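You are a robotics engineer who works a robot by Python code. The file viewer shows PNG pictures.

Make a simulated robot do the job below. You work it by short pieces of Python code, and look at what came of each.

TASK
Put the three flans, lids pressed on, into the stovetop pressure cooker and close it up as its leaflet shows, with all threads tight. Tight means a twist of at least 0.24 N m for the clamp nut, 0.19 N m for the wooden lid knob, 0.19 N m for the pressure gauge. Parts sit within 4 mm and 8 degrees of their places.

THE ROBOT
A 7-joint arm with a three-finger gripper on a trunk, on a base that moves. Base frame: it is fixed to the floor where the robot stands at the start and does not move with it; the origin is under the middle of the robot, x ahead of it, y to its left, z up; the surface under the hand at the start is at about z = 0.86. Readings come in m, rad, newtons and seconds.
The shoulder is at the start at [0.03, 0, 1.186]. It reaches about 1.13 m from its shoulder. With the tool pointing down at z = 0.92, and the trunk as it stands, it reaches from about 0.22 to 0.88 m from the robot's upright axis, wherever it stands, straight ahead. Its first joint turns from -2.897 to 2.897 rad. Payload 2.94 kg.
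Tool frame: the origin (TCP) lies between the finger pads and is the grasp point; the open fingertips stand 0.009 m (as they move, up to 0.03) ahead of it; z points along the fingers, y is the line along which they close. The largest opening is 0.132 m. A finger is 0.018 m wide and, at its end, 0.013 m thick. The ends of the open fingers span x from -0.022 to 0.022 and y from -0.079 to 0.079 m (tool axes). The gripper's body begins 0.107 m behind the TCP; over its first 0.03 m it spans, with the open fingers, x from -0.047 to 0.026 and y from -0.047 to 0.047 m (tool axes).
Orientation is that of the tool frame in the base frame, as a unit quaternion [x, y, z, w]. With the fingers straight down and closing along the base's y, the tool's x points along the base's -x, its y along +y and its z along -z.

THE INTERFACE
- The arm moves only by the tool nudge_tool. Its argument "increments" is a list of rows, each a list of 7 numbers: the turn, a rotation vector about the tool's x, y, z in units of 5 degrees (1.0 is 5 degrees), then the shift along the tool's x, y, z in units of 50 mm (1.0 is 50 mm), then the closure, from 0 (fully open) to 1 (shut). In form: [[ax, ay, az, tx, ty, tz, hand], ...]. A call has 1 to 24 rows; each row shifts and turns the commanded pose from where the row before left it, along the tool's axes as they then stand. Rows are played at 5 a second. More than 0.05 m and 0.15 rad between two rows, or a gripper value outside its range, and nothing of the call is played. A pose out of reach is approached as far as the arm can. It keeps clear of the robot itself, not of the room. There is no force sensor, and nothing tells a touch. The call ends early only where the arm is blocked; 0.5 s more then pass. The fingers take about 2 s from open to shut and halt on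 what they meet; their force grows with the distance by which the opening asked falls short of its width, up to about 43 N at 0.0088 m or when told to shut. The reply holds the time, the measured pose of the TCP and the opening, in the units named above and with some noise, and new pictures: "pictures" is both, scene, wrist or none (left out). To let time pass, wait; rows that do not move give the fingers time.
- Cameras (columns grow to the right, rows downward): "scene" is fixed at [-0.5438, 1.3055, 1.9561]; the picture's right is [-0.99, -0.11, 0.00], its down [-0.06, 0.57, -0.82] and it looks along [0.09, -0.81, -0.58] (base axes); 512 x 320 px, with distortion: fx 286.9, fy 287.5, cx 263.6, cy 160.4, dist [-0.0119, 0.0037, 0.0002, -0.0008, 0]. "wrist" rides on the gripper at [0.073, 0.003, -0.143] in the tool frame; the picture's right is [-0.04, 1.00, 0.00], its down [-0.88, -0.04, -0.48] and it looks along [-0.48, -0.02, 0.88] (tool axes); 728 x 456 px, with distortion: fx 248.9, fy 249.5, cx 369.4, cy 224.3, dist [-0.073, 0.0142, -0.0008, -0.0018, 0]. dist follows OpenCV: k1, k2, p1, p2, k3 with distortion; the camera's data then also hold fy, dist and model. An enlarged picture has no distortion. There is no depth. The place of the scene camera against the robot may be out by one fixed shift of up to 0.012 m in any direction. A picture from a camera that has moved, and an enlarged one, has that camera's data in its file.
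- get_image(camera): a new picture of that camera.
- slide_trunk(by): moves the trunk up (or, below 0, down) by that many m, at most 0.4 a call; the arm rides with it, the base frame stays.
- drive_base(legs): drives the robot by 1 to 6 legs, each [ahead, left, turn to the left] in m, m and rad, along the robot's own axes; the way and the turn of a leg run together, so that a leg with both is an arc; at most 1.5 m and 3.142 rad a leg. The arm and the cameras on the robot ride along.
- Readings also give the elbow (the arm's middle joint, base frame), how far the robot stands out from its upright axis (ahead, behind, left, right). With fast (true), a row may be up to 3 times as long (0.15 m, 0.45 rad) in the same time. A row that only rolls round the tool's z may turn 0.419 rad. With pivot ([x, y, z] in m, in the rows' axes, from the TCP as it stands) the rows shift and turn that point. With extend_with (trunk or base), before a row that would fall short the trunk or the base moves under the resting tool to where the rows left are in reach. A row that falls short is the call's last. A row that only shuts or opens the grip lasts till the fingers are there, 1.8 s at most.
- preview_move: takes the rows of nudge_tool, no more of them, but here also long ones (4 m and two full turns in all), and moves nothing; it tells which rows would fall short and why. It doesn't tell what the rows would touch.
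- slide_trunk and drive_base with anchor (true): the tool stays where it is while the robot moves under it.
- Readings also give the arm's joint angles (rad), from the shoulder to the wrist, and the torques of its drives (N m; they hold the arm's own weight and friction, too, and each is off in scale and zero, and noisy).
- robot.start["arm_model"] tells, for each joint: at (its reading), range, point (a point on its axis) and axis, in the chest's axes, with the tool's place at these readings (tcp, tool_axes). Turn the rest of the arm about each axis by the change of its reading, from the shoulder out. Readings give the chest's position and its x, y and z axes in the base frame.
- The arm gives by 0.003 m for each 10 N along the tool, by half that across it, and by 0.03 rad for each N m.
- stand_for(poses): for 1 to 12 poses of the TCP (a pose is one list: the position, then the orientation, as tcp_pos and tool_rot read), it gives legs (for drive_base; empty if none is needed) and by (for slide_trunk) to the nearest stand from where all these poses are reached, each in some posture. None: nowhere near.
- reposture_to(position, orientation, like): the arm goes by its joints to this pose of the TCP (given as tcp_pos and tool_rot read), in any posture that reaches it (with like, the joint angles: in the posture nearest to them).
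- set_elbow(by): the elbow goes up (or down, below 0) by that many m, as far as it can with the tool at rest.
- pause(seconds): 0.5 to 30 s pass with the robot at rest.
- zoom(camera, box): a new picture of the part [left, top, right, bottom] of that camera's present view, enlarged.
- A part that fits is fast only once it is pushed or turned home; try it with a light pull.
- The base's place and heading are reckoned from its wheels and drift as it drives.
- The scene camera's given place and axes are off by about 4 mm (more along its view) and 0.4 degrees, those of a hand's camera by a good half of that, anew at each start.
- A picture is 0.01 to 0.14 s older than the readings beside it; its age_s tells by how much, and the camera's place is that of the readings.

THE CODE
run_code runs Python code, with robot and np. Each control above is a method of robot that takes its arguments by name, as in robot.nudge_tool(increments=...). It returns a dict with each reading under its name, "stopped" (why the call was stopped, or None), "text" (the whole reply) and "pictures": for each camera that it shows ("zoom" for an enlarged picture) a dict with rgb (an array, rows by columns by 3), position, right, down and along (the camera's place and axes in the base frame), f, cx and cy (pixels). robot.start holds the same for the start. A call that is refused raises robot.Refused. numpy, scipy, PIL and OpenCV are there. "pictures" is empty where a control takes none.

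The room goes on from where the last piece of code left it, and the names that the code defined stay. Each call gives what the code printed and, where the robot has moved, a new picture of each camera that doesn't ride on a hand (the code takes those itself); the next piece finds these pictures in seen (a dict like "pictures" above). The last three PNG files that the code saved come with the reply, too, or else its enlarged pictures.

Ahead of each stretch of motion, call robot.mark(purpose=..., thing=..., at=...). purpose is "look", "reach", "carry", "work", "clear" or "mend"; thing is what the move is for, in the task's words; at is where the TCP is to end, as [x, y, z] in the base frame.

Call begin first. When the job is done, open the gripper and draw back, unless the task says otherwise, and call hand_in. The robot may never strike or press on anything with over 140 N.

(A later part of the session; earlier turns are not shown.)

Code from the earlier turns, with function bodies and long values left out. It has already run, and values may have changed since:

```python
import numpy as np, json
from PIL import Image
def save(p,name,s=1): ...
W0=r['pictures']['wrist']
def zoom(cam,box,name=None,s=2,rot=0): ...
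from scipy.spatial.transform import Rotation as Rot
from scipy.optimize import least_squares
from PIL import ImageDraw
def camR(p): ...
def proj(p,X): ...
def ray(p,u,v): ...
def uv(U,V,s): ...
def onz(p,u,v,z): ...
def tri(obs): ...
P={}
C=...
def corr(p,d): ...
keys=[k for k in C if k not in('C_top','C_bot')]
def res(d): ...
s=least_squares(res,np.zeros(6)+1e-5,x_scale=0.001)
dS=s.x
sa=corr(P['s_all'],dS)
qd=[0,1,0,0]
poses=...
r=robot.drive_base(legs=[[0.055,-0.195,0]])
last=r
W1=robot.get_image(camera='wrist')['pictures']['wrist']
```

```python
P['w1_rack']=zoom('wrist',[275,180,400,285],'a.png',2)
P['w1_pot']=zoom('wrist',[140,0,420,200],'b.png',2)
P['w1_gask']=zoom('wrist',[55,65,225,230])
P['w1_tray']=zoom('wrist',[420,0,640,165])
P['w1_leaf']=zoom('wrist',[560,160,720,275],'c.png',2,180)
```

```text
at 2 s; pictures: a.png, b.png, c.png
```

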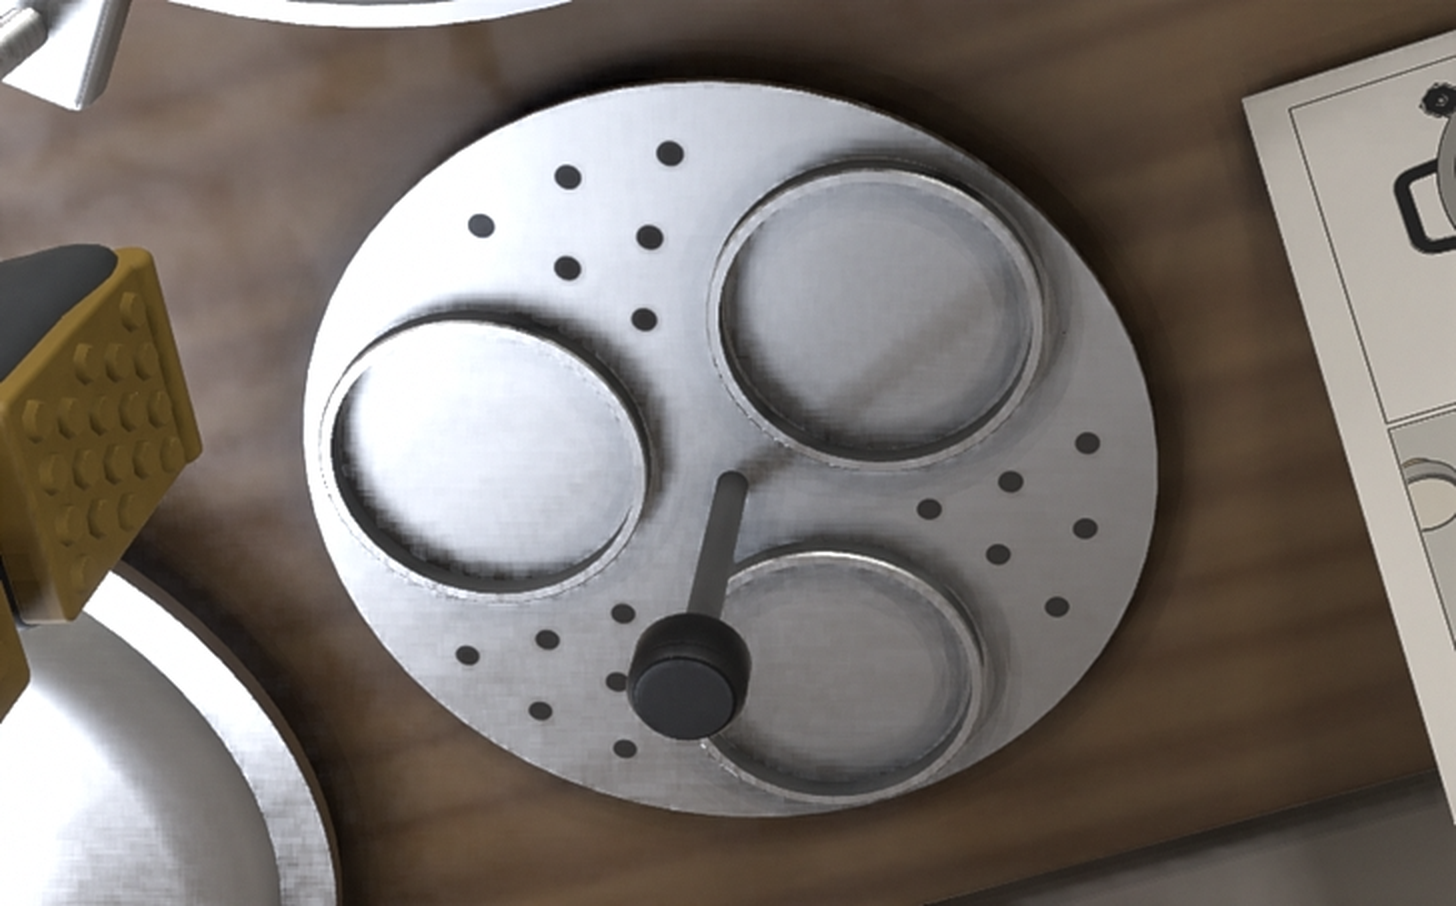

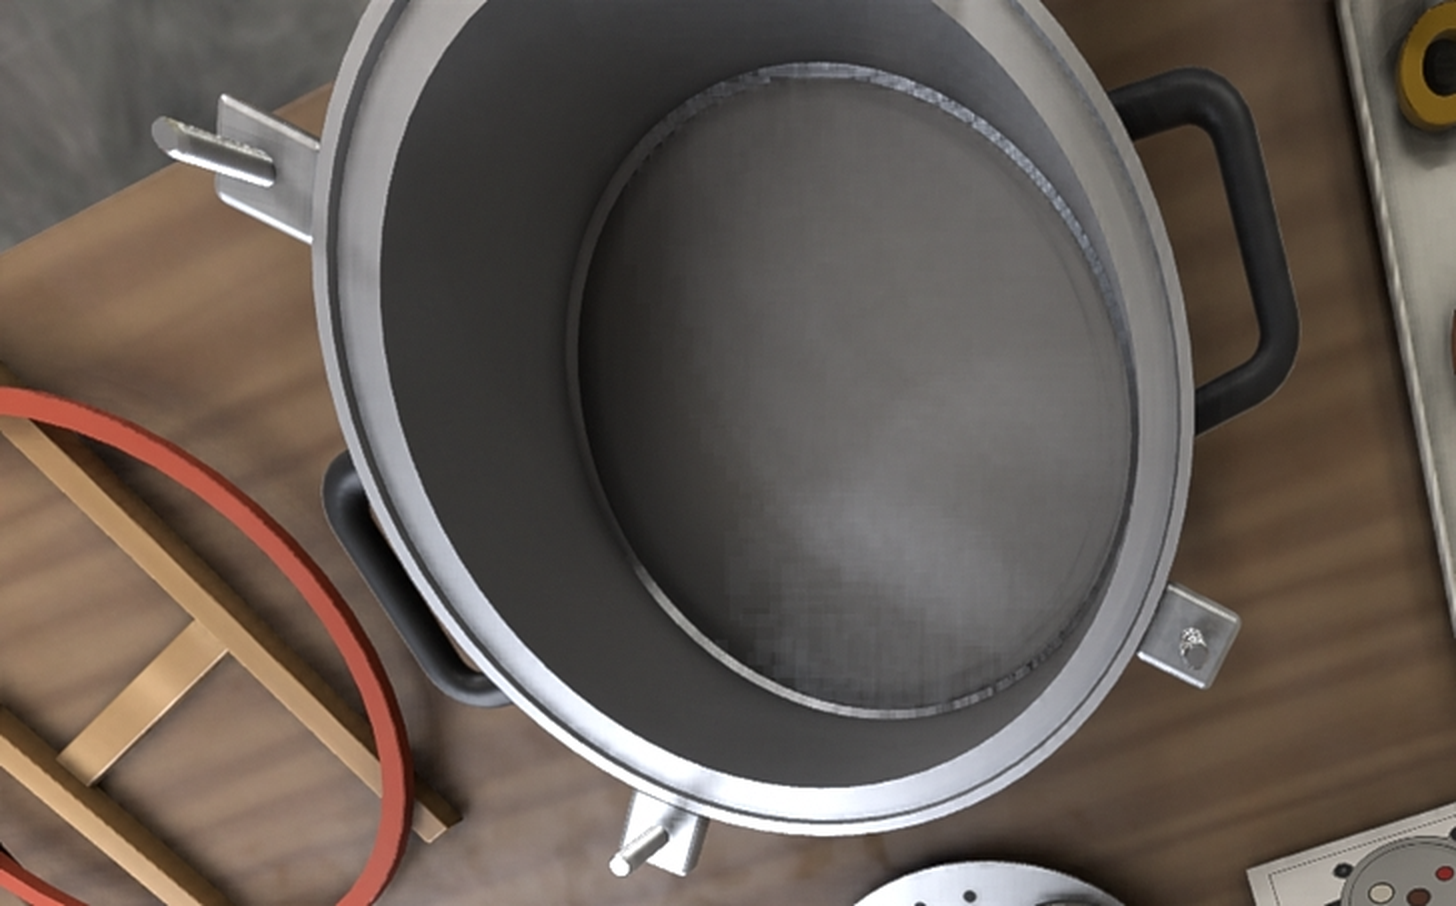

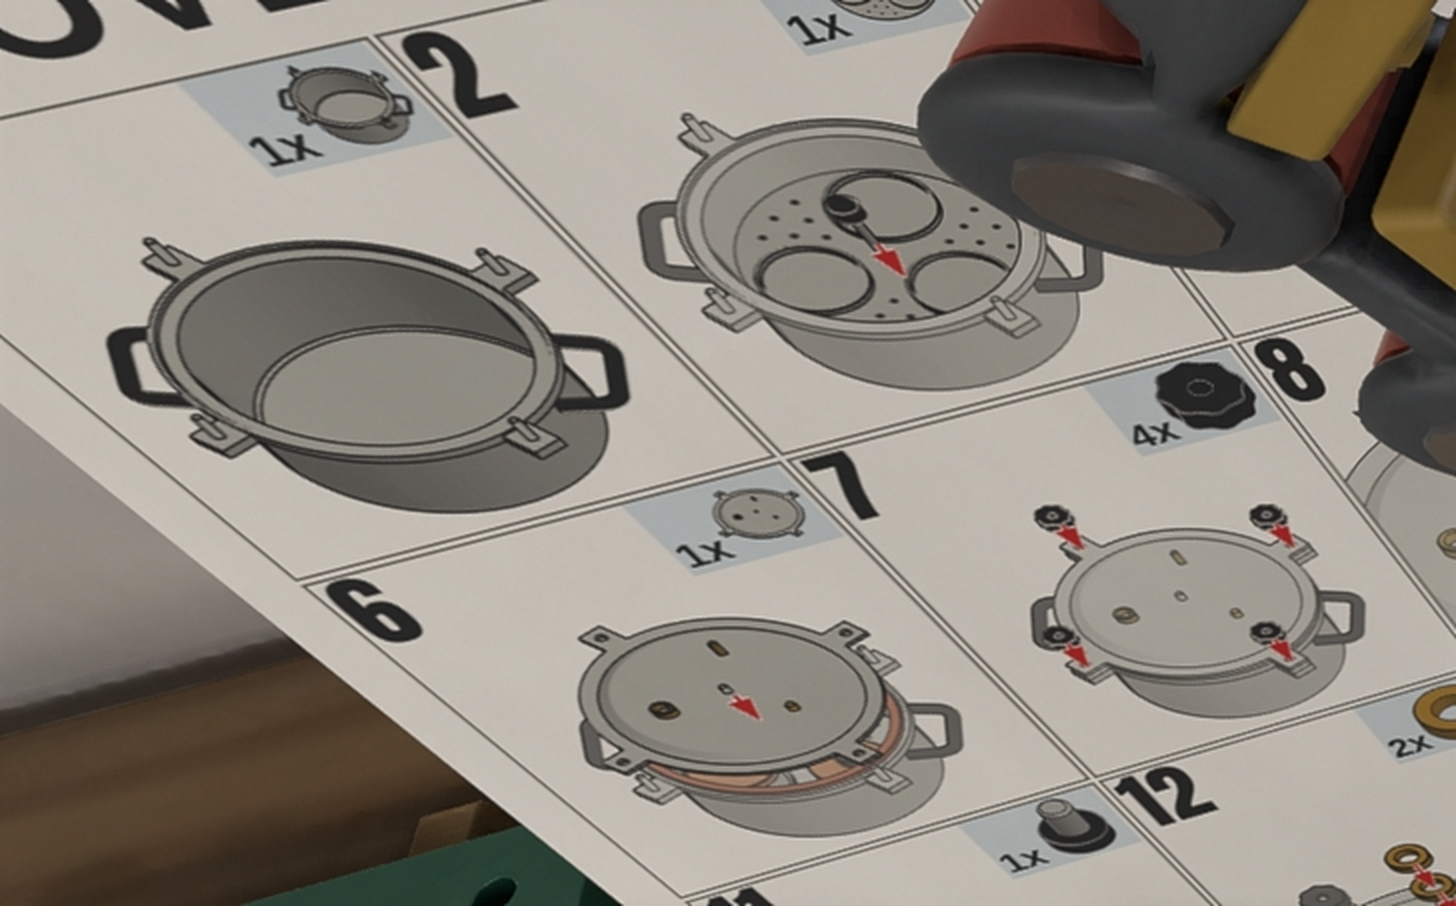

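```python
from scipy.ndimage import map_coordinates, gaussian_filter
def circ(c,r,a,n=None):
    a=np.asarray(a); 
    if n is None: return np.stack([c[0]+r*np.cos(a),c[1]+r*np.sin(a),np.full(len(a),c[2])],1)
    n=np.asarray(n)/np.linalg.norm(n); e1=np.cross([0,1,0],n); e1/=np.linalg.norm(e1); e2=np.cross(n,e1)
    return np.asarray(c)+r*(np.outer(np.cos(a),e1)+np.outer(np.sin(a),e2))
def edges(p,c,r,w=5,pol=0,arc=(0,360),n=120,thr=4,nrm=None,chan=None):
    img=np.asarray(p['rgb']).astype(float)
    if chan is not None: img=(img@np.asarray(chan,float))[...,None]
    img=gaussian_filter(img,(0.7,0.7,0))
    a=np.radians(np.linspace(arc[0],arc[1],n,endpoint=False))
    q=proj(p,circ(c,r,a,nrm)); t=proj(p,circ(c,r,a+0.01,nrm))-q; o=proj(p,circ(c,r*1.01,a,nrm))-q
    N=np.stack([t[:,1],-t[:,0]],1); N/=np.linalg.norm(N,axis=1)[:,None]; N*=np.sign((N*o).sum(1))[:,None]
    s=np.arange(-w,w+.01,0.25); out=[]; H,Wd=img.shape[:2]
    for i in range(n):
        xy=q[i]+s[:,None]*N[i]
        if xy[:,0].min()<1 or xy[:,1].min()<1 or xy[:,0].max()>Wd-2 or xy[:,1].max()>H-2: continue
        v=np.stack([map_coordinates(img[...,k],[xy[:,1],xy[:,0]],order=1) for k in range(img.shape[2])],1)
        g=np.gradient(v,0.25,axis=0); g=gaussian_filter(g,(1.5,0))
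        m=np.sqrt((g**2).mean(1)) if pol==0 else pol*g.mean(1)
        j=int(np.argmax(m))
        if m[j]<thr or j<2 or j>len(s)-3: continue
        d=(m[j-1]-m[j+1])/(2*(m[j-1]-2*m[j]+m[j+1])-1e-9)
        out.append(q[i]+(s[j]+0.25*d)*N[i])
    return np.array(out).reshape(-1,2)
def rays(p,pts):
    pts=np.asarray(pts,float).reshape(-1,2)
    x=(pts[:,0]-p['cx'])/p['f']; y=(pts[:,1]-p['cy'])/p.get('fy',p['f'])
    if p.get('dist') is not None:
        k1,k2,p1,p2,k3=p['dist']; x0,y0=x,y
        for _ in range(30):
            r2=x*x+y*y; q=1+k1*r2+k2*r2**2
            x=(x0-2*p1*x*y-p2*(r2+2*x*x))/q; y=(y0-p1*(r2+2*y*y)-2*p2*x*y)/q
    return np.stack([x,y,np.ones_like(x)],1)@camR(p).T
def plane(p,pts,z):
    d=rays(p,pts); o=np.asarray(p['position']); return o+d*((z-o[2])/d[:,2])[:,None]
def fitc(p,c,r,fix='z',ws=(8,4,2),**kw):
    c=np.array(c,float)
    for w in ws:
        e=edges(p,c,r,w=w,**kw)
        def f(x):
            z,rr=(c[2],x[2]) if fix=='z' else ((x[2],r) if fix=='r' else (c[2],r))
            X=plane(p,e,z); return np.hypot(X[:,0]-x[0],X[:,1]-x[1])-rr
        s=least_squares(f,[c[0],c[1],r if fix=='z' else c[2]],loss='cauchy',f_scale=0.0003,x_scale=0.001)
        c[:2]=s.x[:2]
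        if fix=='z': r=s.x[2]
        elif fix=='r': c[2]=s.x[2]
    ok=np.abs(s.fun)<0.0005
    fitc.e=e[ok]; fitc.info='n=%d/%d rms=%.2fmm'%(ok.sum(),len(e),1000*np.sqrt(np.mean(s.fun[ok]**2)))
    return c,r
def c3(p,pts,z,s=2):
    X=plane(p,[uv(U,V,s) for U,V in pts],z); A=np.c_[2*X[:,:2],np.ones(len(X))]; k=np.linalg.lstsq(A,(X[:,:2]**2).sum(1),rcond=None)[0]
    return np.array([k[0],k[1],z]),float(np.sqrt(k[2]+k[0]**2+k[1]**2))
def draw(p,name,circles=(),pts=(),px=(),lines=(),s=2):
    im=Image.fromarray(np.asarray(p['rgb']).astype('uint8')); im=im.resize((im.width*s,im.height*s),Image.LANCZOS); d=ImageDraw.Draw(im)
    f=lambda q:(np.asarray(q)+.5)*s-.5
    for cc in circles:
        q=f(proj(p,circ(cc[0],cc[1],np.linspace(0,2*np.pi,121),cc[2] if len(cc)>2 else None)))
        for i in range(0,120,2): d.line([tuple(q[i]),tuple(q[i+1])],fill=(0,255,0),width=1)
    for X in pts:
        u,v=f(proj(p,X)[0]); d.line([u-6,v,u+6,v],fill=(255,0,255)); d.line([u,v-6,u,v+6],fill=(255,0,255))
    for L in lines: d.line([tuple(x) for x in f(proj(p,L))],fill=(0,255,255))
    for q in px:
        u,v=f(q); d.ellipse([u-1,v-1,u+1,v+1],fill=(255,0,0))
    im.save(name)
# stereo of the two wrist stands
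for n,a in dict(B_top=(('w0_pot',127,346),('w1_pot',166,133)),D_top=(('w0_pot',1003,703),('w1_pot',1194,654)),C_top=(('w0_pot',600,849),('w1_pot',620,866)),
   C_bot=(('w0_pot',680,806),('w1_pot',660,835)),B_bot=(('w0_pot',250,348),('w1_pot',263,172)),knob=(('w0_rack',973,539),('w1_rack',684,697)),dot=(('w0_rack',1321,343),('w1_rack',1087,443)),dot2=(('w0_rack',1221,386),('w1_rack',929,509)),dot3=(('w0_rack',1321,449),('w1_rack',1057,607))).items():
    print(n,tri([(P[k],*uv(U,V,2)) for k,U,V in a]))
p=P['w1_pot']; cs=[]
for pts,z in [([(381,270),(430,75),(600,735),(850,787),(1050,690),(1137,430),(1040,90)],0.983),([(313,230),(370,490),(700,810),(900,833),(1170,590),(1190,330),(1100,60)],0.987)]:
    c,r=fitc(p,*c3(p,pts,z),ws=(3,2)); print(c,r,fitc.info); cs.append((c,r))
draw(p,'a.png',cs)
p=P['w1_rack']; cs=[]
c,r=fitc(p,*c3(p,[(304,420),(700,81),(1158,470),(760,816),(420,660)],0.875),ws=(3,2)); print(c,r,fitc.info); cs.append((c,r))
for pts in ([(320,455),(470,318),(650,470),(500,600)],[(707,310),(870,166),(1044,320),(880,470)],[(830,549),(982,680),(840,802),(700,740)]):
    c,r=c3(p,pts,0.882); print(c,r,np.degrees(np.arctan2(*(c-cs[0][0])[1::-1])),np.hypot(*(c-cs[0][0])[:2])); cs.append((c,r))
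draw(p,'b.png',cs)
```

```text
B_top (array([ 0.3733, -0.2376,  1.0219]), [0.0002509067338999448, 0.0002509067338999277])
D_top (array([0.5032, 0.0037, 1.0173]), [0.000285858159076187, 0.0002858581590761682])
C_top (array([ 0.5601, -0.1827,  1.0196]), [1.1991665397000161e-05, 1.1991665397216665e-05])
C_bot (array([ 0.5668, -0.1933,  0.9668]), [0.00041700411231027887, 0.00041700411231034696])
B_bot (array([ 0.3736, -0.2411,  0.987 ]), [0.0004956503497708009, 0.0004956503497709696])
knob (array([ 0.7184, -0.0919,  0.9705]), [0.00033438868517193034, 0.000334388685172132])
dot (array([ 0.7094, -0.0041,  0.8843]), [0.0003033247719097819, 0.0003033247719098418])
dot2 (array([ 0.7261, -0.0436,  0.8854]), [0.00017307038595785814, 0.00017307038595808886])
dot3 (array([ 0.757 , -0.0129,  0.8847]), [0.00023001184180030835, 0.00023001184180016396])
[ 0.4381 -0.1195  0.983 ] 0.10953683339661402 n=97/99 rms=0.08mm
[ 0.4383 -0.1192  0.987 ] 0.12519408691406858 n=90/90 rms=0.14mm
[ 0.7231 -0.0932  0.875 ] 0.10672792547051259 n=118/119 rms=0.08mm
[ 0.7107 -0.1521  0.882 ] 0.04035272218411261 -101.85817061452398 0.06027393369707832
[ 0.6763 -0.0533  0.882 ] 0.04018946506752298 139.59580939240962 0.061520155685539035
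[ 0.7794 -0.0731  0.882 ] 0.04027944082717132 19.58306620448981 0.05972887200170499
at 2 s; pictures: a.png, b.png
```

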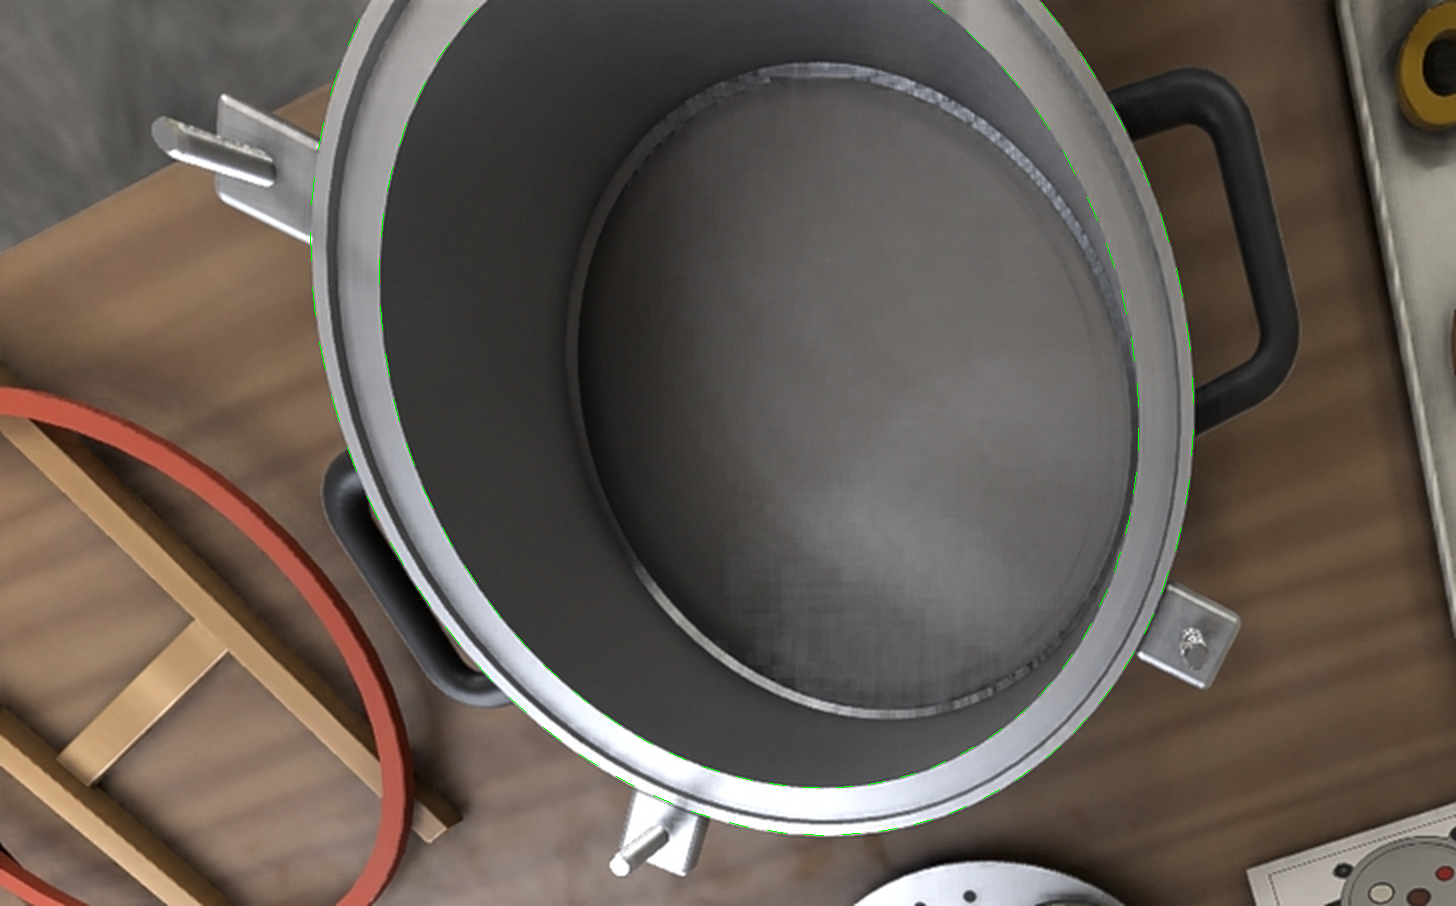

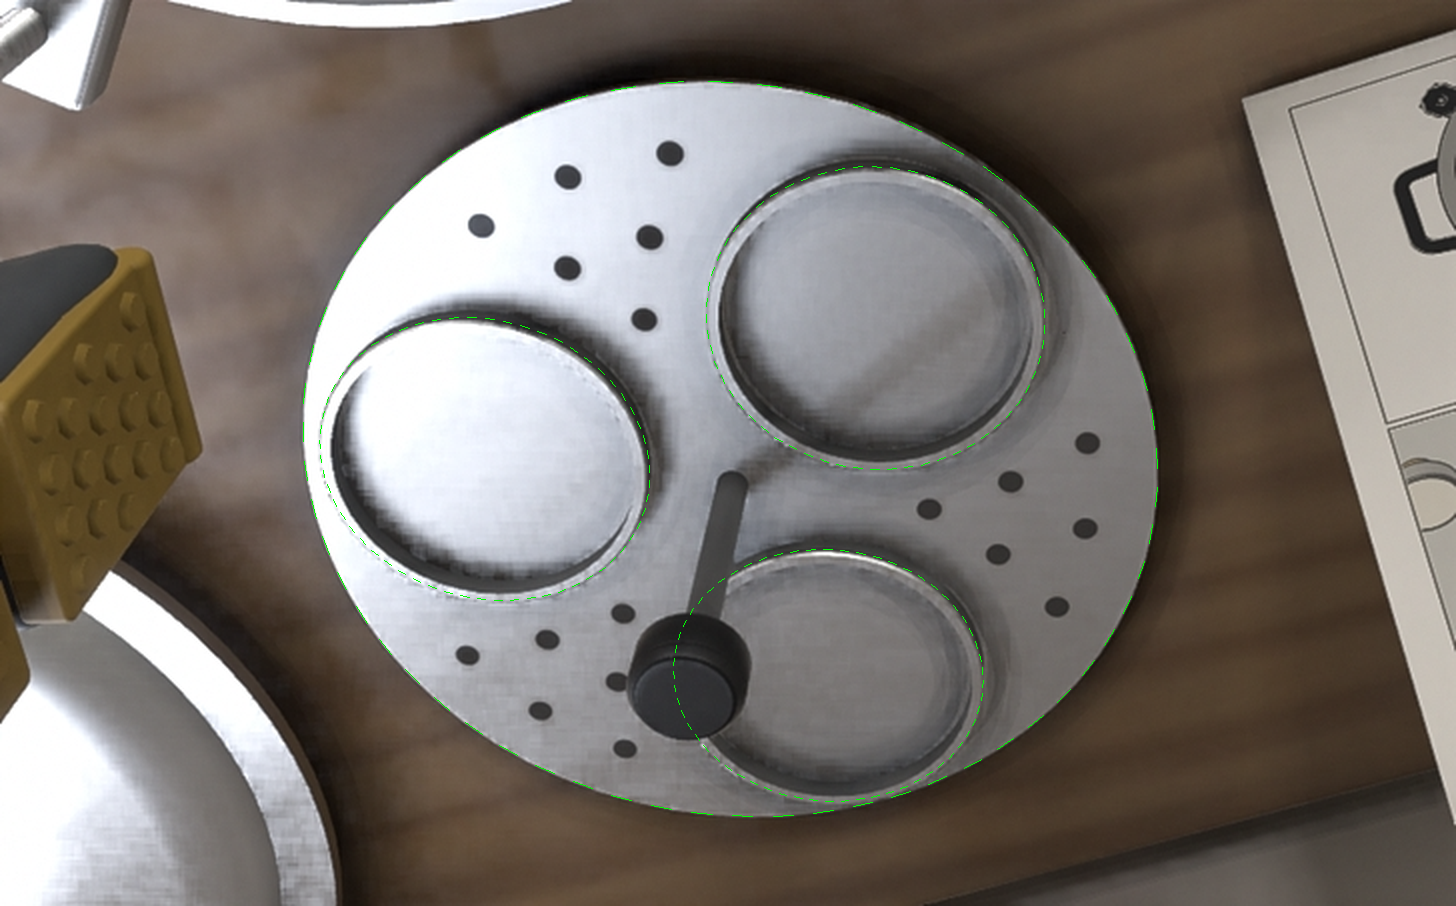

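```python
from scipy.spatial.transform import Slerp
print(robot.preview_move(increments=[[0,0,18,-10,0,0,0]])['text'])
print(robot.preview_move(increments=[[0,0,-18,-10,0,0,0]])['text'])
print(robot.preview_move(increments=[[0,0,0,-10,0,0,0]])['text'])
```

```text
would fall short: row 1 (row 1: the arm is stretched; short by 0.133 m and 0.401 rad; no clear posture reaches the last pose from here; it does with the base 0.2 m ahead and 0.0 to the left; with extend_with the robot looks for a place from which the rows are in reach)
would fall short: row 1 (row 1: the arm is stretched; short by 0.133 m and 0.401 rad; no clear posture reaches the last pose from here; it does with the base 0.2 m ahead and 0.0 to the left; with extend_with the robot looks for a place from which the rows are in reach)
would fall short: row 1 (row 1: the arm is stretched; short by 0.133 m and 0.0 rad; no clear posture reaches the last pose from here; it does with the base 0.2 m ahead and 0.0 to the left; with extend_with the robot looks for a place from which the rows are in reach)
at 2 s; pictures: scene
```

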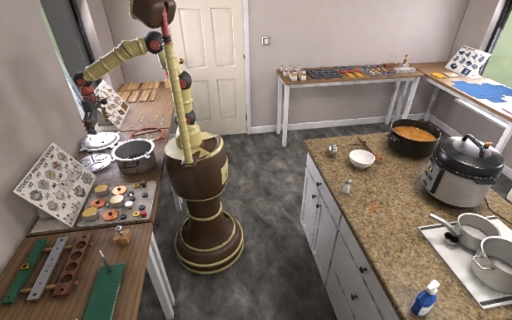

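```python
R0=np.diag([-1.,1,-1])
def RY(psi,lean=None):
    R=Rot.from_euler('z',psi,degrees=True).as_matrix()@R0
    return R if lean is None else Rot.from_rotvec(np.radians(lean)).as_matrix()@R
cmd=dict(p=np.array([0.5225,-0.0168,1.1911]),psi=0.0,lean=np.zeros(3),g=0.0)
LOG=[]
def state(c): return np.r_[c['p'],c['psi'],c['lean'],c['g']]
def mkrows(S):
    rows=[]
    for a,b in zip(S[:-1],S[1:]):
        Ra,Rb=RY(a[3],a[4:7]),RY(b[3],b[4:7])
        rows.append([*(np.degrees(Rot.from_matrix(Ra.T@Rb).as_rotvec())/5),*(Ra.T@(b[:3]-a[:3])/0.05),float(np.clip(b[7],0,1))])
    return [[float(x) for x in r] for r in rows]
def plan(wps,v=0.045,w=8.0,blend=0.04,ease=True):
    # wps: dicts with any of p,psi,lean,g,v (m per row on the leg that ends there), b (corner blend)
    K=[state(cmd)]; V=[]; B=[0]
    for q in wps:
        s=K[-1].copy()
        if 'p' in q: s[:3]=q['p']
        if 'dp' in q: s[:3]+=q['dp']
        if 'z' in q: s[2]=q['z']
        if 'psi' in q: s[3]=q['psi']
        if 'lean' in q: s[4:7]=q['lean']
        if 'g' in q: s[7]=q['g']
        K.append(s); V.append(q.get('v',v)); B.append(q.get('b',blend))
    D=[K[0]]; DV=[]
    L=[max(np.linalg.norm(K[i+1][:3]-K[i][:3]),1e-9) for i in range(len(V))]
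    cut=[0]+[min(B[i],0.5*L[i-1],0.5*L[i]) for i in range(1,len(V))]+[0]
    for i in range(len(V)):
        a=K[i]+(K[i+1]-K[i])*cut[i]/L[i]; b=K[i+1]-(K[i+1]-K[i])*cut[i+1]/L[i]
        for t in np.linspace(0,1,41)[1:]: D.append(a+(b-a)*t); DV.append(V[i])
        if i<len(V)-1 and cut[i+1]>1e-6:
            c=K[i+1]+(K[i+2]-K[i+1])*cut[i+1]/L[i+1]
            for t in np.linspace(0,1,41)[1:]: D.append((1-t)**2*b+2*t*(1-t)*K[i+1]+t*t*c); DV.append(V[i]*(1-t)+V[i+1]*t)
    D=np.array(D); d=np.diff(D,axis=0)
    cost=np.maximum(np.linalg.norm(d[:,:3],axis=1)/np.array(DV),np.linalg.norm(d[:,3:7],axis=1)/w)+1e-9
    s=np.r_[0,np.cumsum(cost)]; T=s[-1]
    if ease and T>1.5:
        n=int(np.ceil(T+1.0)); wt=np.ones(n); wt[0]=0.55; wt[-1]=0.45
    else:
        n=max(1,int(np.ceil(T-1e-6))); wt=np.ones(n)
    u=np.r_[0,np.cumsum(wt)]/wt.sum()*T
    S=np.stack([np.interp(u,s,D[:,k]) for k in range(8)],1); S[0]=K[0]; S[-1]=K[-1]
    return S
def meas(r):
    R=Rot.from_quat(r['tool_rot']).as_matrix(); return np.array(r['tcp_pos']),R
def report(r):
    p,R=meas(r); Rc=RY(cmd['psi'],cmd['lean'])
    print('t=%.1f'%r['clock'],'tcp',p,'err mm',np.round((p-cmd['p'])*1000,1),'rot err deg',np.round(np.degrees(Rot.from_matrix(R@Rc.T).as_rotvec()),2),'psi %.1f g %.3f open %.4f'%(cmd['psi'],cmd['g'],r['opening']),'STOP '+str(r['stopped']) if r['stopped'] else '')
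    print('   q',r['joint angles'],'tau',r['joint torques'])
def play(S,quiet=False,**kw):
    global last
    rows=mkrows(S); i=0
    while i<len(rows):
        n=min(24,len(rows)-i)
        r=robot.nudge_tool(increments=rows[i:i+n],**kw); last=r; i+=n
        s=S[i]; cmd.update(p=s[:3].copy(),psi=float(s[3]),lean=s[4:7].copy(),g=float(s[7]))
        LOG.append((state(cmd),{k:v for k,v in r.items() if k not in('pictures',)}))
        if r['stopped'] or 'short' in r['text']:
            print(r['text']); report(r); raise RuntimeError('stopped')
    if not quiet: report(r)
    return r
def go(*wps,quiet=False,**kw):
    S=plan(wps,**kw); return play(S,quiet)
def check(*wps,**kw):
    S=plan(wps,**kw); rows=mkrows(S); print(len(rows),'rows:',robot.preview_move(increments=rows[:24])['text'])
def grip(g,quiet=False):
    s=state(cmd); e=s.copy(); e[7]=g; return play(np.array([s,e]),quiet)
def wrist(name=None,s=2):
    p=robot.get_image(camera='wrist')['pictures']['wrist']
    if name: save(p,name,s)
    return p
robot.mark(purpose='reach',thing='rack',at=[0.722,-0.094,0.975])
r=go(dict(p=[0.722,-0.094,1.05],g=0.55)); print(r['text'])
W2=wrist('w.png')
```

```text
t=4.8 tcp [ 0.7208 -0.0968  1.0495] err mm [-1.2 -2.8 -0.5] rot err deg [-0.11  0.11  0.  ] psi 0.0 g 0.550 open 0.0593 
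   q [-0.148, 0.412, 0.349, 1.417, -0.002, 0.958, 0.15] tau [0.05, -35.46, -30.19, -13.21, -0.07, -0.03, 0.0]
clock: 4.8
tcp_pos: [0.7208, -0.0968, 1.0495]
tool_rot: [0.0, 1.0, -0.001, -0.001]
opening: 0.0593
joint angles: [-0.148, 0.412, 0.349, 1.417, -0.002, 0.958, 0.15]
joint torques: [0.05, -35.46, -30.19, -13.21, -0.07, -0.03, 0.0]
elbow: [0.3563, -0.1523, 1.5231]
joints allow a turn about the tool's z of: [2.793, -3.142]
trunk travel left (down, up): [-0.25, 0.29]
robot x, y, heading: [0.0592, -0.193, -0.002]
stands out: [0.722, 0.292, 0.277, 0.27]
chest position: [0.0623, -0.1906, 1.1849]
chest axes: [[1.0, -0.0003, -0.0052], [0.0003, 1.0, -0.0016], [0.0052, 0.0016, 1.0]]
at 5 s; pictures: scene, w.png
```

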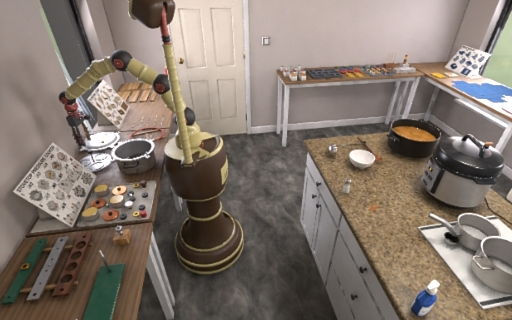

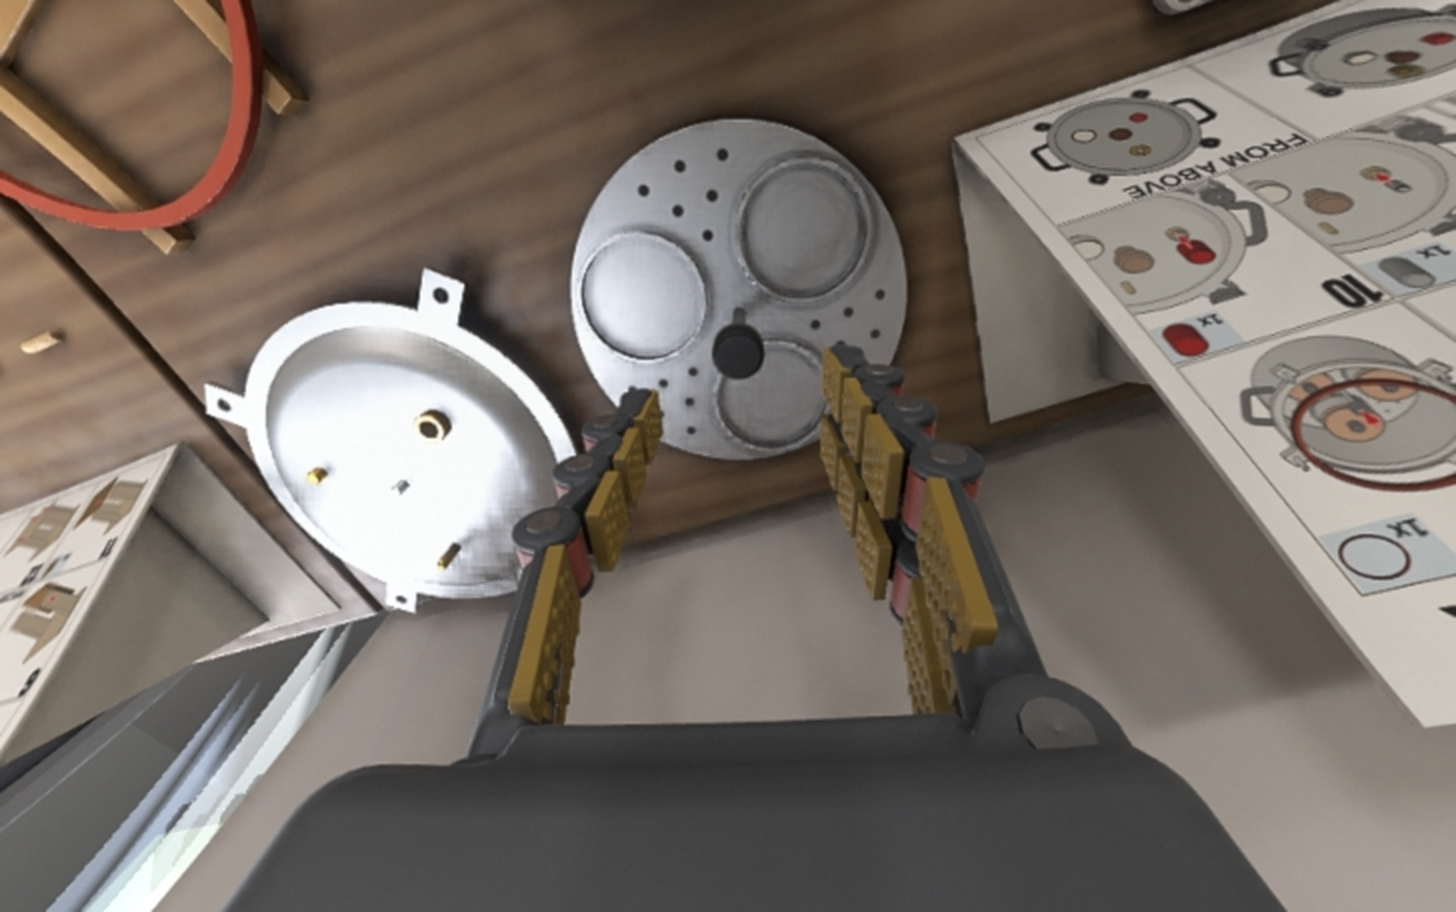

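```python
print(W2['position'],W2['right'],W2['down'])
P['w2_rack']=zoom('wrist',[275,52,465,240],'a.png',2)
P['w2_lid']=zoom('wrist',[95,125,305,315],'b.png',2)
P['s2_hand']=zoom('scene',[55,118,125,175],'c.png',3)
P['w2_gask']=zoom('wrist',[0,0,190,135])
```

```text
[ 0.6487 -0.0912  1.194 ] [ 0.0453  0.999  -0.0033] [ 0.8795 -0.0384  0.4744]
at 5 s; pictures: a.png, b.png, c.png
```

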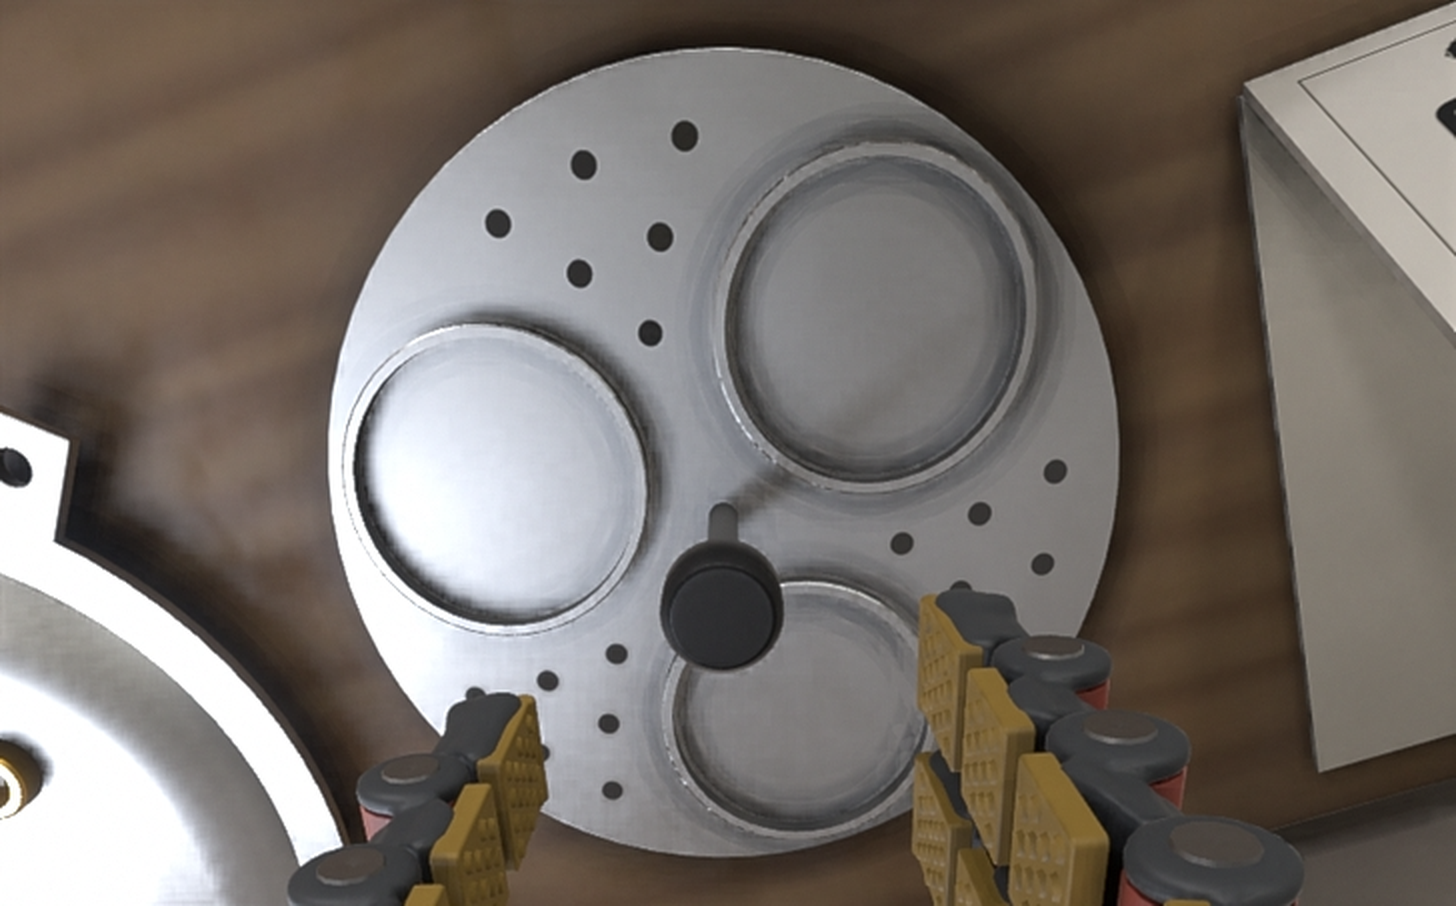

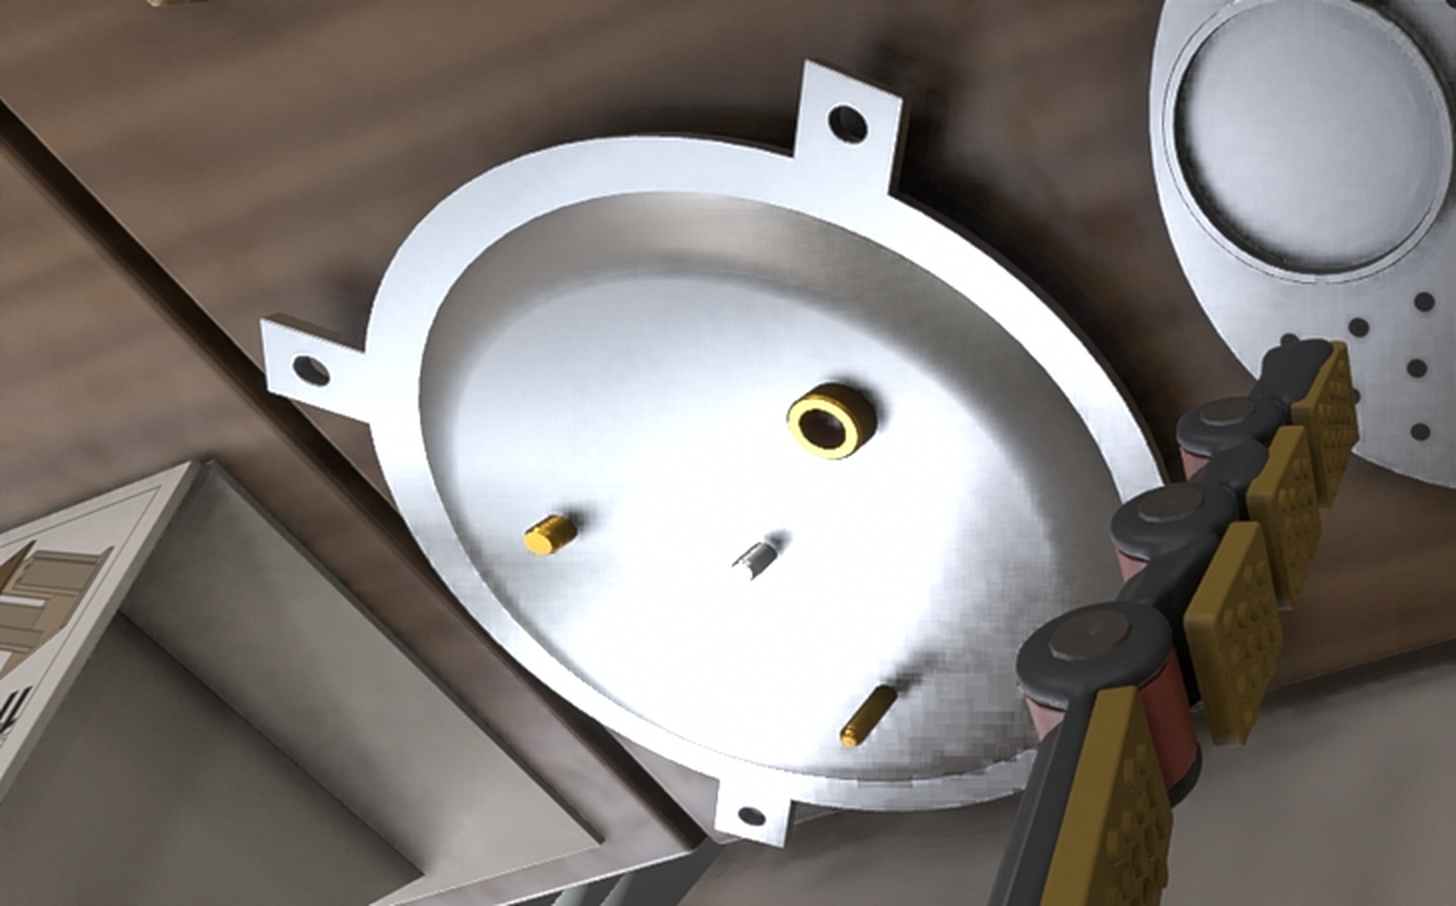

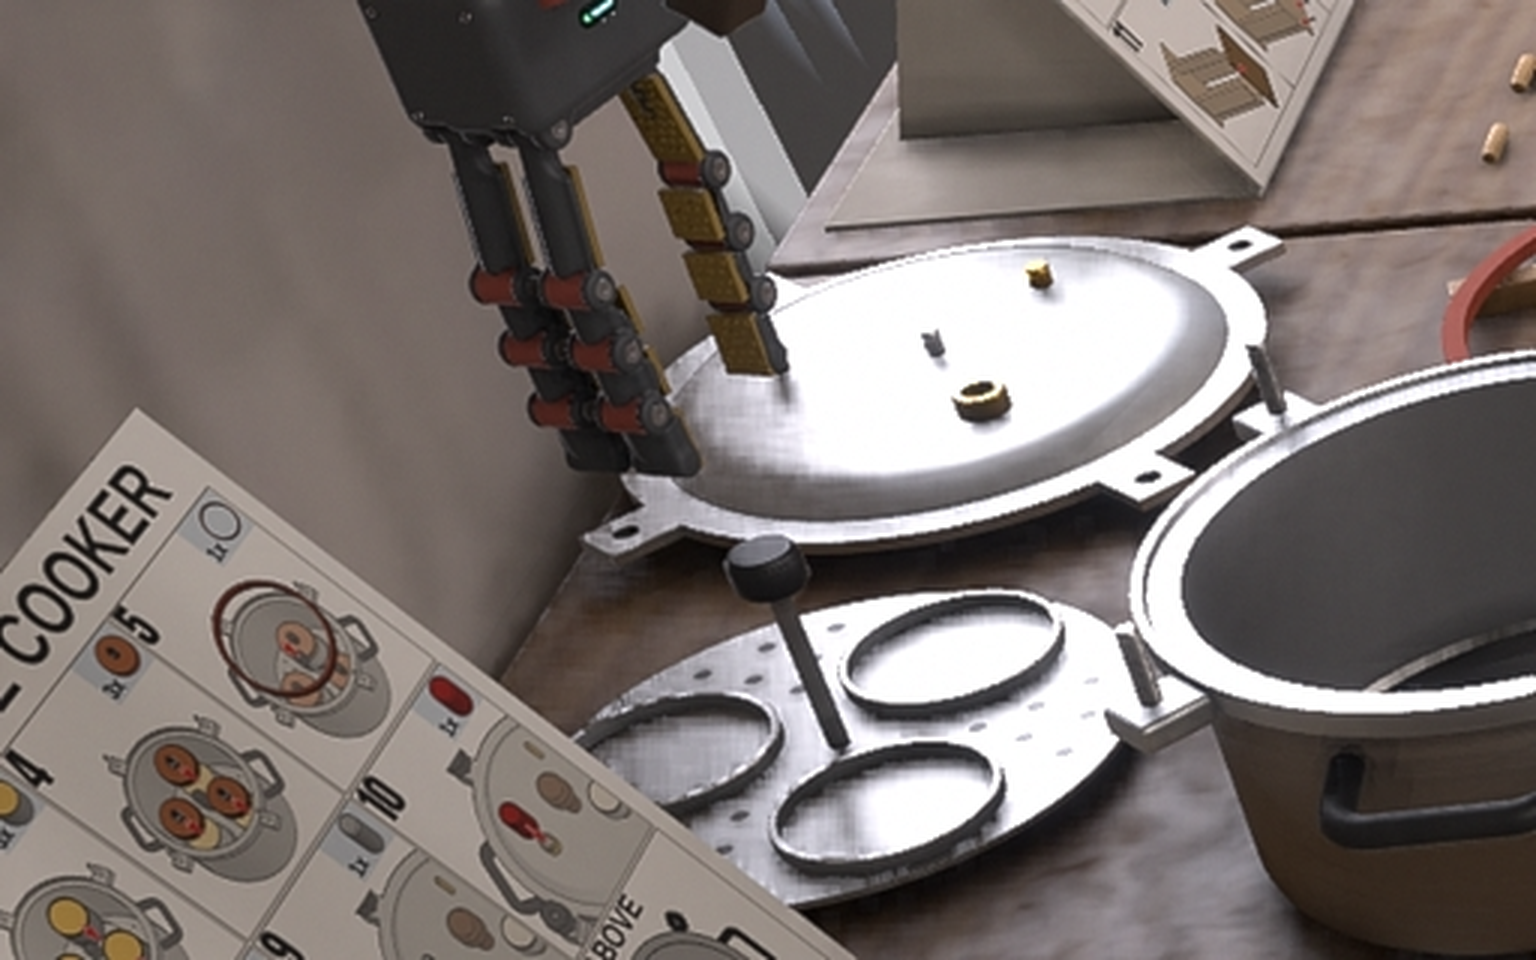

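```python
# nominal hand-eye from the start reading
Rt0=Rot.from_quat([0.0,1.0,-0.001,-0.001]).as_matrix()
HE_R=Rt0.T@camR(W0); u_,_,v_=np.linalg.svd(HE_R); HE_R=u_@v_; HE_p=Rt0.T@(W0['position']-np.array([0.4673,0.1766,1.1905]))
print(HE_p,HE_R.T)
def intool(p,he=None):
    q=dict(p); q['position']=HE_p.copy(); q['right'],q['down'],q['along']=HE_R.T
    return q
def ony(p,U,V,y,s=2):
    o,d=ray(intool(p),*uv(U,V,s)); return o+d*(y-o[1])/d[1]
def onx(p,U,V,x,s=2):
    o,d=ray(intool(p),*uv(U,V,s)); return o+d*(x-o[0])/d[0]
for U,V in [(403,106),(388,207),(378,262),(365,348),(490,165),(457,283)]: print('open f',ony(P['w0_fing'],U,V,0.066))
for U,V in [(1172,55),(1213,200),(1075,165),(1120,318)]: print('open t',ony(P['w0_rack'],U,V,-0.066))
for U,V in [(921,598),(919,690),(917,755),(913,840)]: print('59 f',ony(P['w2_rack'],U,V,0.0297))
for U,V in [(535,697),(548,797)]: print('59 t',ony(P['w2_rack'],U,V,-0.0297))
d1=[(670,153),(567,177),(481,225),(649,237),(567,267),(644,319),(1087,443),(1010,481),(929,509),(1085,528),(623,613),(547,639),(617,681),(624,748)]
d2=[(684,135),(583,164),(497,223),(660,237),(579,273),(650,332),(1055,470),(979,513),(902,543),(1042,563),(616,653),(547,680),(608,723),(612,790)]
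for a,b in zip(d1,d2): print(tri([(P['w1_rack'],*uv(*a,2)),(P['w2_rack'],*uv(*b,2))]))
print('knob',tri([(P['w1_rack'],*uv(684,697,2)),(P['w2_rack'],*uv(721,615,2))]))
print('leaf',tri([(P['w1_rack'],*uv(1290,109,2)),(P['w2_rack'],*uv(1298,80,2))]))
```

```text
[ 0.0738  0.0024 -0.1432] [[-0.0404  0.9992  0.0015]
 [-0.8786 -0.0348 -0.4763]
 [-0.4758 -0.0206  0.8793]]
open f [0.0217 0.066  0.0054]
open f [0.0056 0.066  0.0047]
open f [-0.0042  0.066   0.0049]
open f [-0.02    0.066   0.0043]
open f [ 0.0235  0.066  -0.0228]
open f [ 0.0058  0.066  -0.0209]
open t [ 0.008  -0.066   0.0036]
open t [-0.0103 -0.066   0.0045]
open t [ 0.0084 -0.066  -0.0209]
open t [-0.0084 -0.066  -0.0211]
59 f [0.0212 0.0297 0.0257]
59 f [0.0072 0.0297 0.0239]
59 f [-0.0034  0.0297  0.0232]
59 f [-0.0189  0.0297  0.0235]
59 t [ 0.0083 -0.0297  0.0244]
59 t [-0.0093 -0.0297  0.0248]
(array([ 0.6329, -0.0995,  0.8755]), [0.0013480800042089335, 0.0013480800042089637])
(array([ 0.6377, -0.1239,  0.8762]), [0.0012666543095934991, 0.0012666543095935174])
(array([ 0.6491, -0.146 ,  0.8759]), [0.0013683070693029686, 0.0013683070693029128])
(array([ 0.654 , -0.1068,  0.8754]), [0.0011912017671813708, 0.001191201767181326])
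(array([ 0.661 , -0.1274,  0.8754]), [0.0012838999482598175, 0.0012838999482598246])
(array([ 0.6753, -0.1107,  0.8757]), [0.0013180728144998163, 0.0013180728144997604])
(array([ 0.7147, -0.0048,  0.8743]), [0.0012478023390598953, 0.0012478023390598964])
(array([ 0.7254, -0.0244,  0.8736]), [0.0011957152568831961, 0.0011957152568832232])
(array([ 0.7325, -0.0453,  0.874 ]), [0.0012052688989545603, 0.001205268898954531])
(array([ 0.7402, -0.0059,  0.8732]), [0.001239366058417488, 0.0012393660584175052])
(array([ 0.7604, -0.127 ,  0.8751]), [0.0014029887665967418, 0.0014029887665968088])
(array([ 0.7674, -0.1478,  0.8757]), [0.0013847007548796998, 0.001384700754879573])
(array([ 0.7823, -0.1315,  0.8745]), [0.0013477225556474853, 0.0013477225556473105])
(array([ 0.8048, -0.1325,  0.8741]), [0.0012504037263622177, 0.0012504037263623422])
knob (array([ 0.7223, -0.0945,  0.9639]), [0.0013028781548317212, 0.001302878154831705])
leaf (array([0.6286, 0.0439, 0.8737]), [0.0013162957899567704, 0.0013162957899567626])
at 5 s; pictures: none, as the robot has not moved
```

```python
def withtool(p,tp,R):
    q=dict(p); q['position']=np.asarray(tp)+R@HE_p; q['right'],q['down'],q['along']=(R@HE_R).T; return q
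def toolof(p):
    R=camR(p)@HE_R.T; return np.asarray(p['position'])-R@HE_p,R
for n,p in (('W0',W0),('W1',W1),('W2',W2)):
    t,R=toolof(p); print(n,t,np.degrees(Rot.from_matrix(R@R0.T).as_rotvec()))
for nm,t1,t2 in (('cmd',[0.5225,-0.0168,1.1911],[0.722,-0.094,1.05]),('tcp',[0.5225,-0.0168,1.1911],[0.7208,-0.0968,1.0495])):
    a=withtool(P['w1_rack'],t1,Rt0); b=withtool(P['w2_rack'],t2,Rt0)
    for i in (0,2,6,9,13): print(nm,tri([(a,*uv(*d1[i],2)),(b,*uv(*d2[i],2))]))
    print(nm,'knob',tri([(a,*uv(684,697,2)),(b,*uv(721,615,2))]))
p=P['w2_rack']
c,r=fitc(p,[0.723,-0.093,0.875],0.1065,ws=(8,3,2)); print(c,r,fitc.info)
k=onz(p,*uv(721,615,2),0.9635); print(k); t,R=toolof(p); print(R.T@(k-t),R.T@(c-t))
```

```text
W0 [0.4673 0.1766 1.1905] [-0.1146  0.1146  0.    ]
W1 [ 0.5237 -0.0145  1.1904] [-0.0053  0.1274 -0.2041]
W2 [ 0.7222 -0.0942  1.0507] [-0.0948  0.1266 -0.2812]
cmd (array([ 0.6325, -0.1008,  0.8764]), [0.00014581307719971703, 0.00014581307719972272])
cmd (array([ 0.6489, -0.1473,  0.8764]), [5.87554181990647e-05, 5.8755418199103706e-05])
cmd (array([ 0.7129, -0.0064,  0.8772]), [0.0004044046270918612, 0.0004044046270918443])
cmd (array([ 0.738 , -0.0075,  0.8767]), [0.00043405403696989586, 0.0004340540369699814])
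cmd (array([ 0.8016, -0.1323,  0.8791]), [4.3383414730687314e-05, 4.3383414730761575e-05])
cmd knob (array([ 0.7205, -0.0952,  0.9667]), [0.0002575259004835149, 0.0002575259004835024])
tcp (array([ 0.6319, -0.1022,  0.8768]), [0.0016525753233540411, 0.0016525753233540723])
tcp (array([ 0.6481, -0.1484,  0.8778]), [0.0015013401058131244, 0.0015013401058131923])
tcp (array([ 0.7128, -0.0076,  0.8754]), [0.0019039392511588274, 0.0019039392511588475])
tcp (array([ 0.7382, -0.0086,  0.8746]), [0.001915379946013445, 0.0019153799460135013])
tcp (array([ 0.8008, -0.1336,  0.8793]), [0.0015814578778468981, 0.0015814578778468973])
tcp knob (array([ 0.72  , -0.0966,  0.9664]), [0.0017983515685930504, 0.0017983515685930003])
[ 0.7222 -0.0957  0.875 ] 0.10676794937911321 n=105/106 rms=0.12mm
[ 0.7218 -0.0957  0.9635]
[ 0.0002 -0.0013  0.0872] [-0.0005 -0.0012  0.1757]
at 5 s; pictures: none, as the robot has not moved
```

```python
TILT=Rot.from_rotvec(np.radians([-0.09,0.12,0])).as_matrix()
def cpose(s=None):
    s=state(cmd) if s is None else s
    return s[:3].copy(),TILT@RY(s[3],s[4:7])
def tag(p,s=None):
    s=state(cmd) if s is None else np.array(s,float)
    q=withtool(p,*cpose(s)); q['given']=(p['position'],camR(p)); q['s']=s; return q
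for k in list(P):
    if k.startswith('w1_'): P[k]=tag(P[k],[0.5225,-0.0168,1.1911,0,0,0,0,0])
    if k.startswith('w2_'): P[k]=tag(P[k],[0.722,-0.094,1.05,0,0,0,0,0.55])
def wz(box,name=None,s=2,rot=0): return tag(zoom('wrist',box,name,s,rot))
def wf(name=None,s=2): return tag(wrist(name,s))
def wat(X,half,name=None,s=2):
    # enlarged wrist picture round the world point X
    f=tag(W0); X=np.asarray(X,float)
    q=proj(f,circ(X,half,np.linspace(0,6.28,24))); l,t=q.min(0); r,b=q.max(0)
    return wz([float(max(0,l)),float(max(0,t)),float(min(728,r)),float(min(456,b))],name,s)
G=lambda o:1-o/0.132
go(dict(p=[0.7215,-0.0953,0.973],g=G(0.04)),v=0.035)
grip(G(0.014))
P['w3']=wz([290,130,450,260],'a.png')
P['s3']=zoom('scene',[65,128,135,175],'b.png',3)
```

```text
t=6.0 tcp [ 0.7201 -0.0973  0.973 ] err mm [-1.4 -2.   0. ] rot err deg [-0.11  0.    0.  ] psi 0.0 g 0.697 open 0.0399 
   q [-0.15, 0.476, 0.41, 1.424, -0.005, 0.824, 0.154] tau [0.83, -36.54, -30.39, -12.67, 0.0, -0.06, -0.09]
t=7.6 tcp [ 0.7203 -0.0975  0.9732] err mm [-1.2 -2.2  0.2] rot err deg [-0.34  0.   -0.11] psi 0.0 g 0.894 open 0.0250 
   q [-0.15, 0.476, 0.41, 1.424, -0.007, 0.826, 0.157] tau [0.72, -37.34, -29.46, -11.52, -0.05, 0.14, -0.12]
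at 8 s; pictures: scene, a.png, b.png
```

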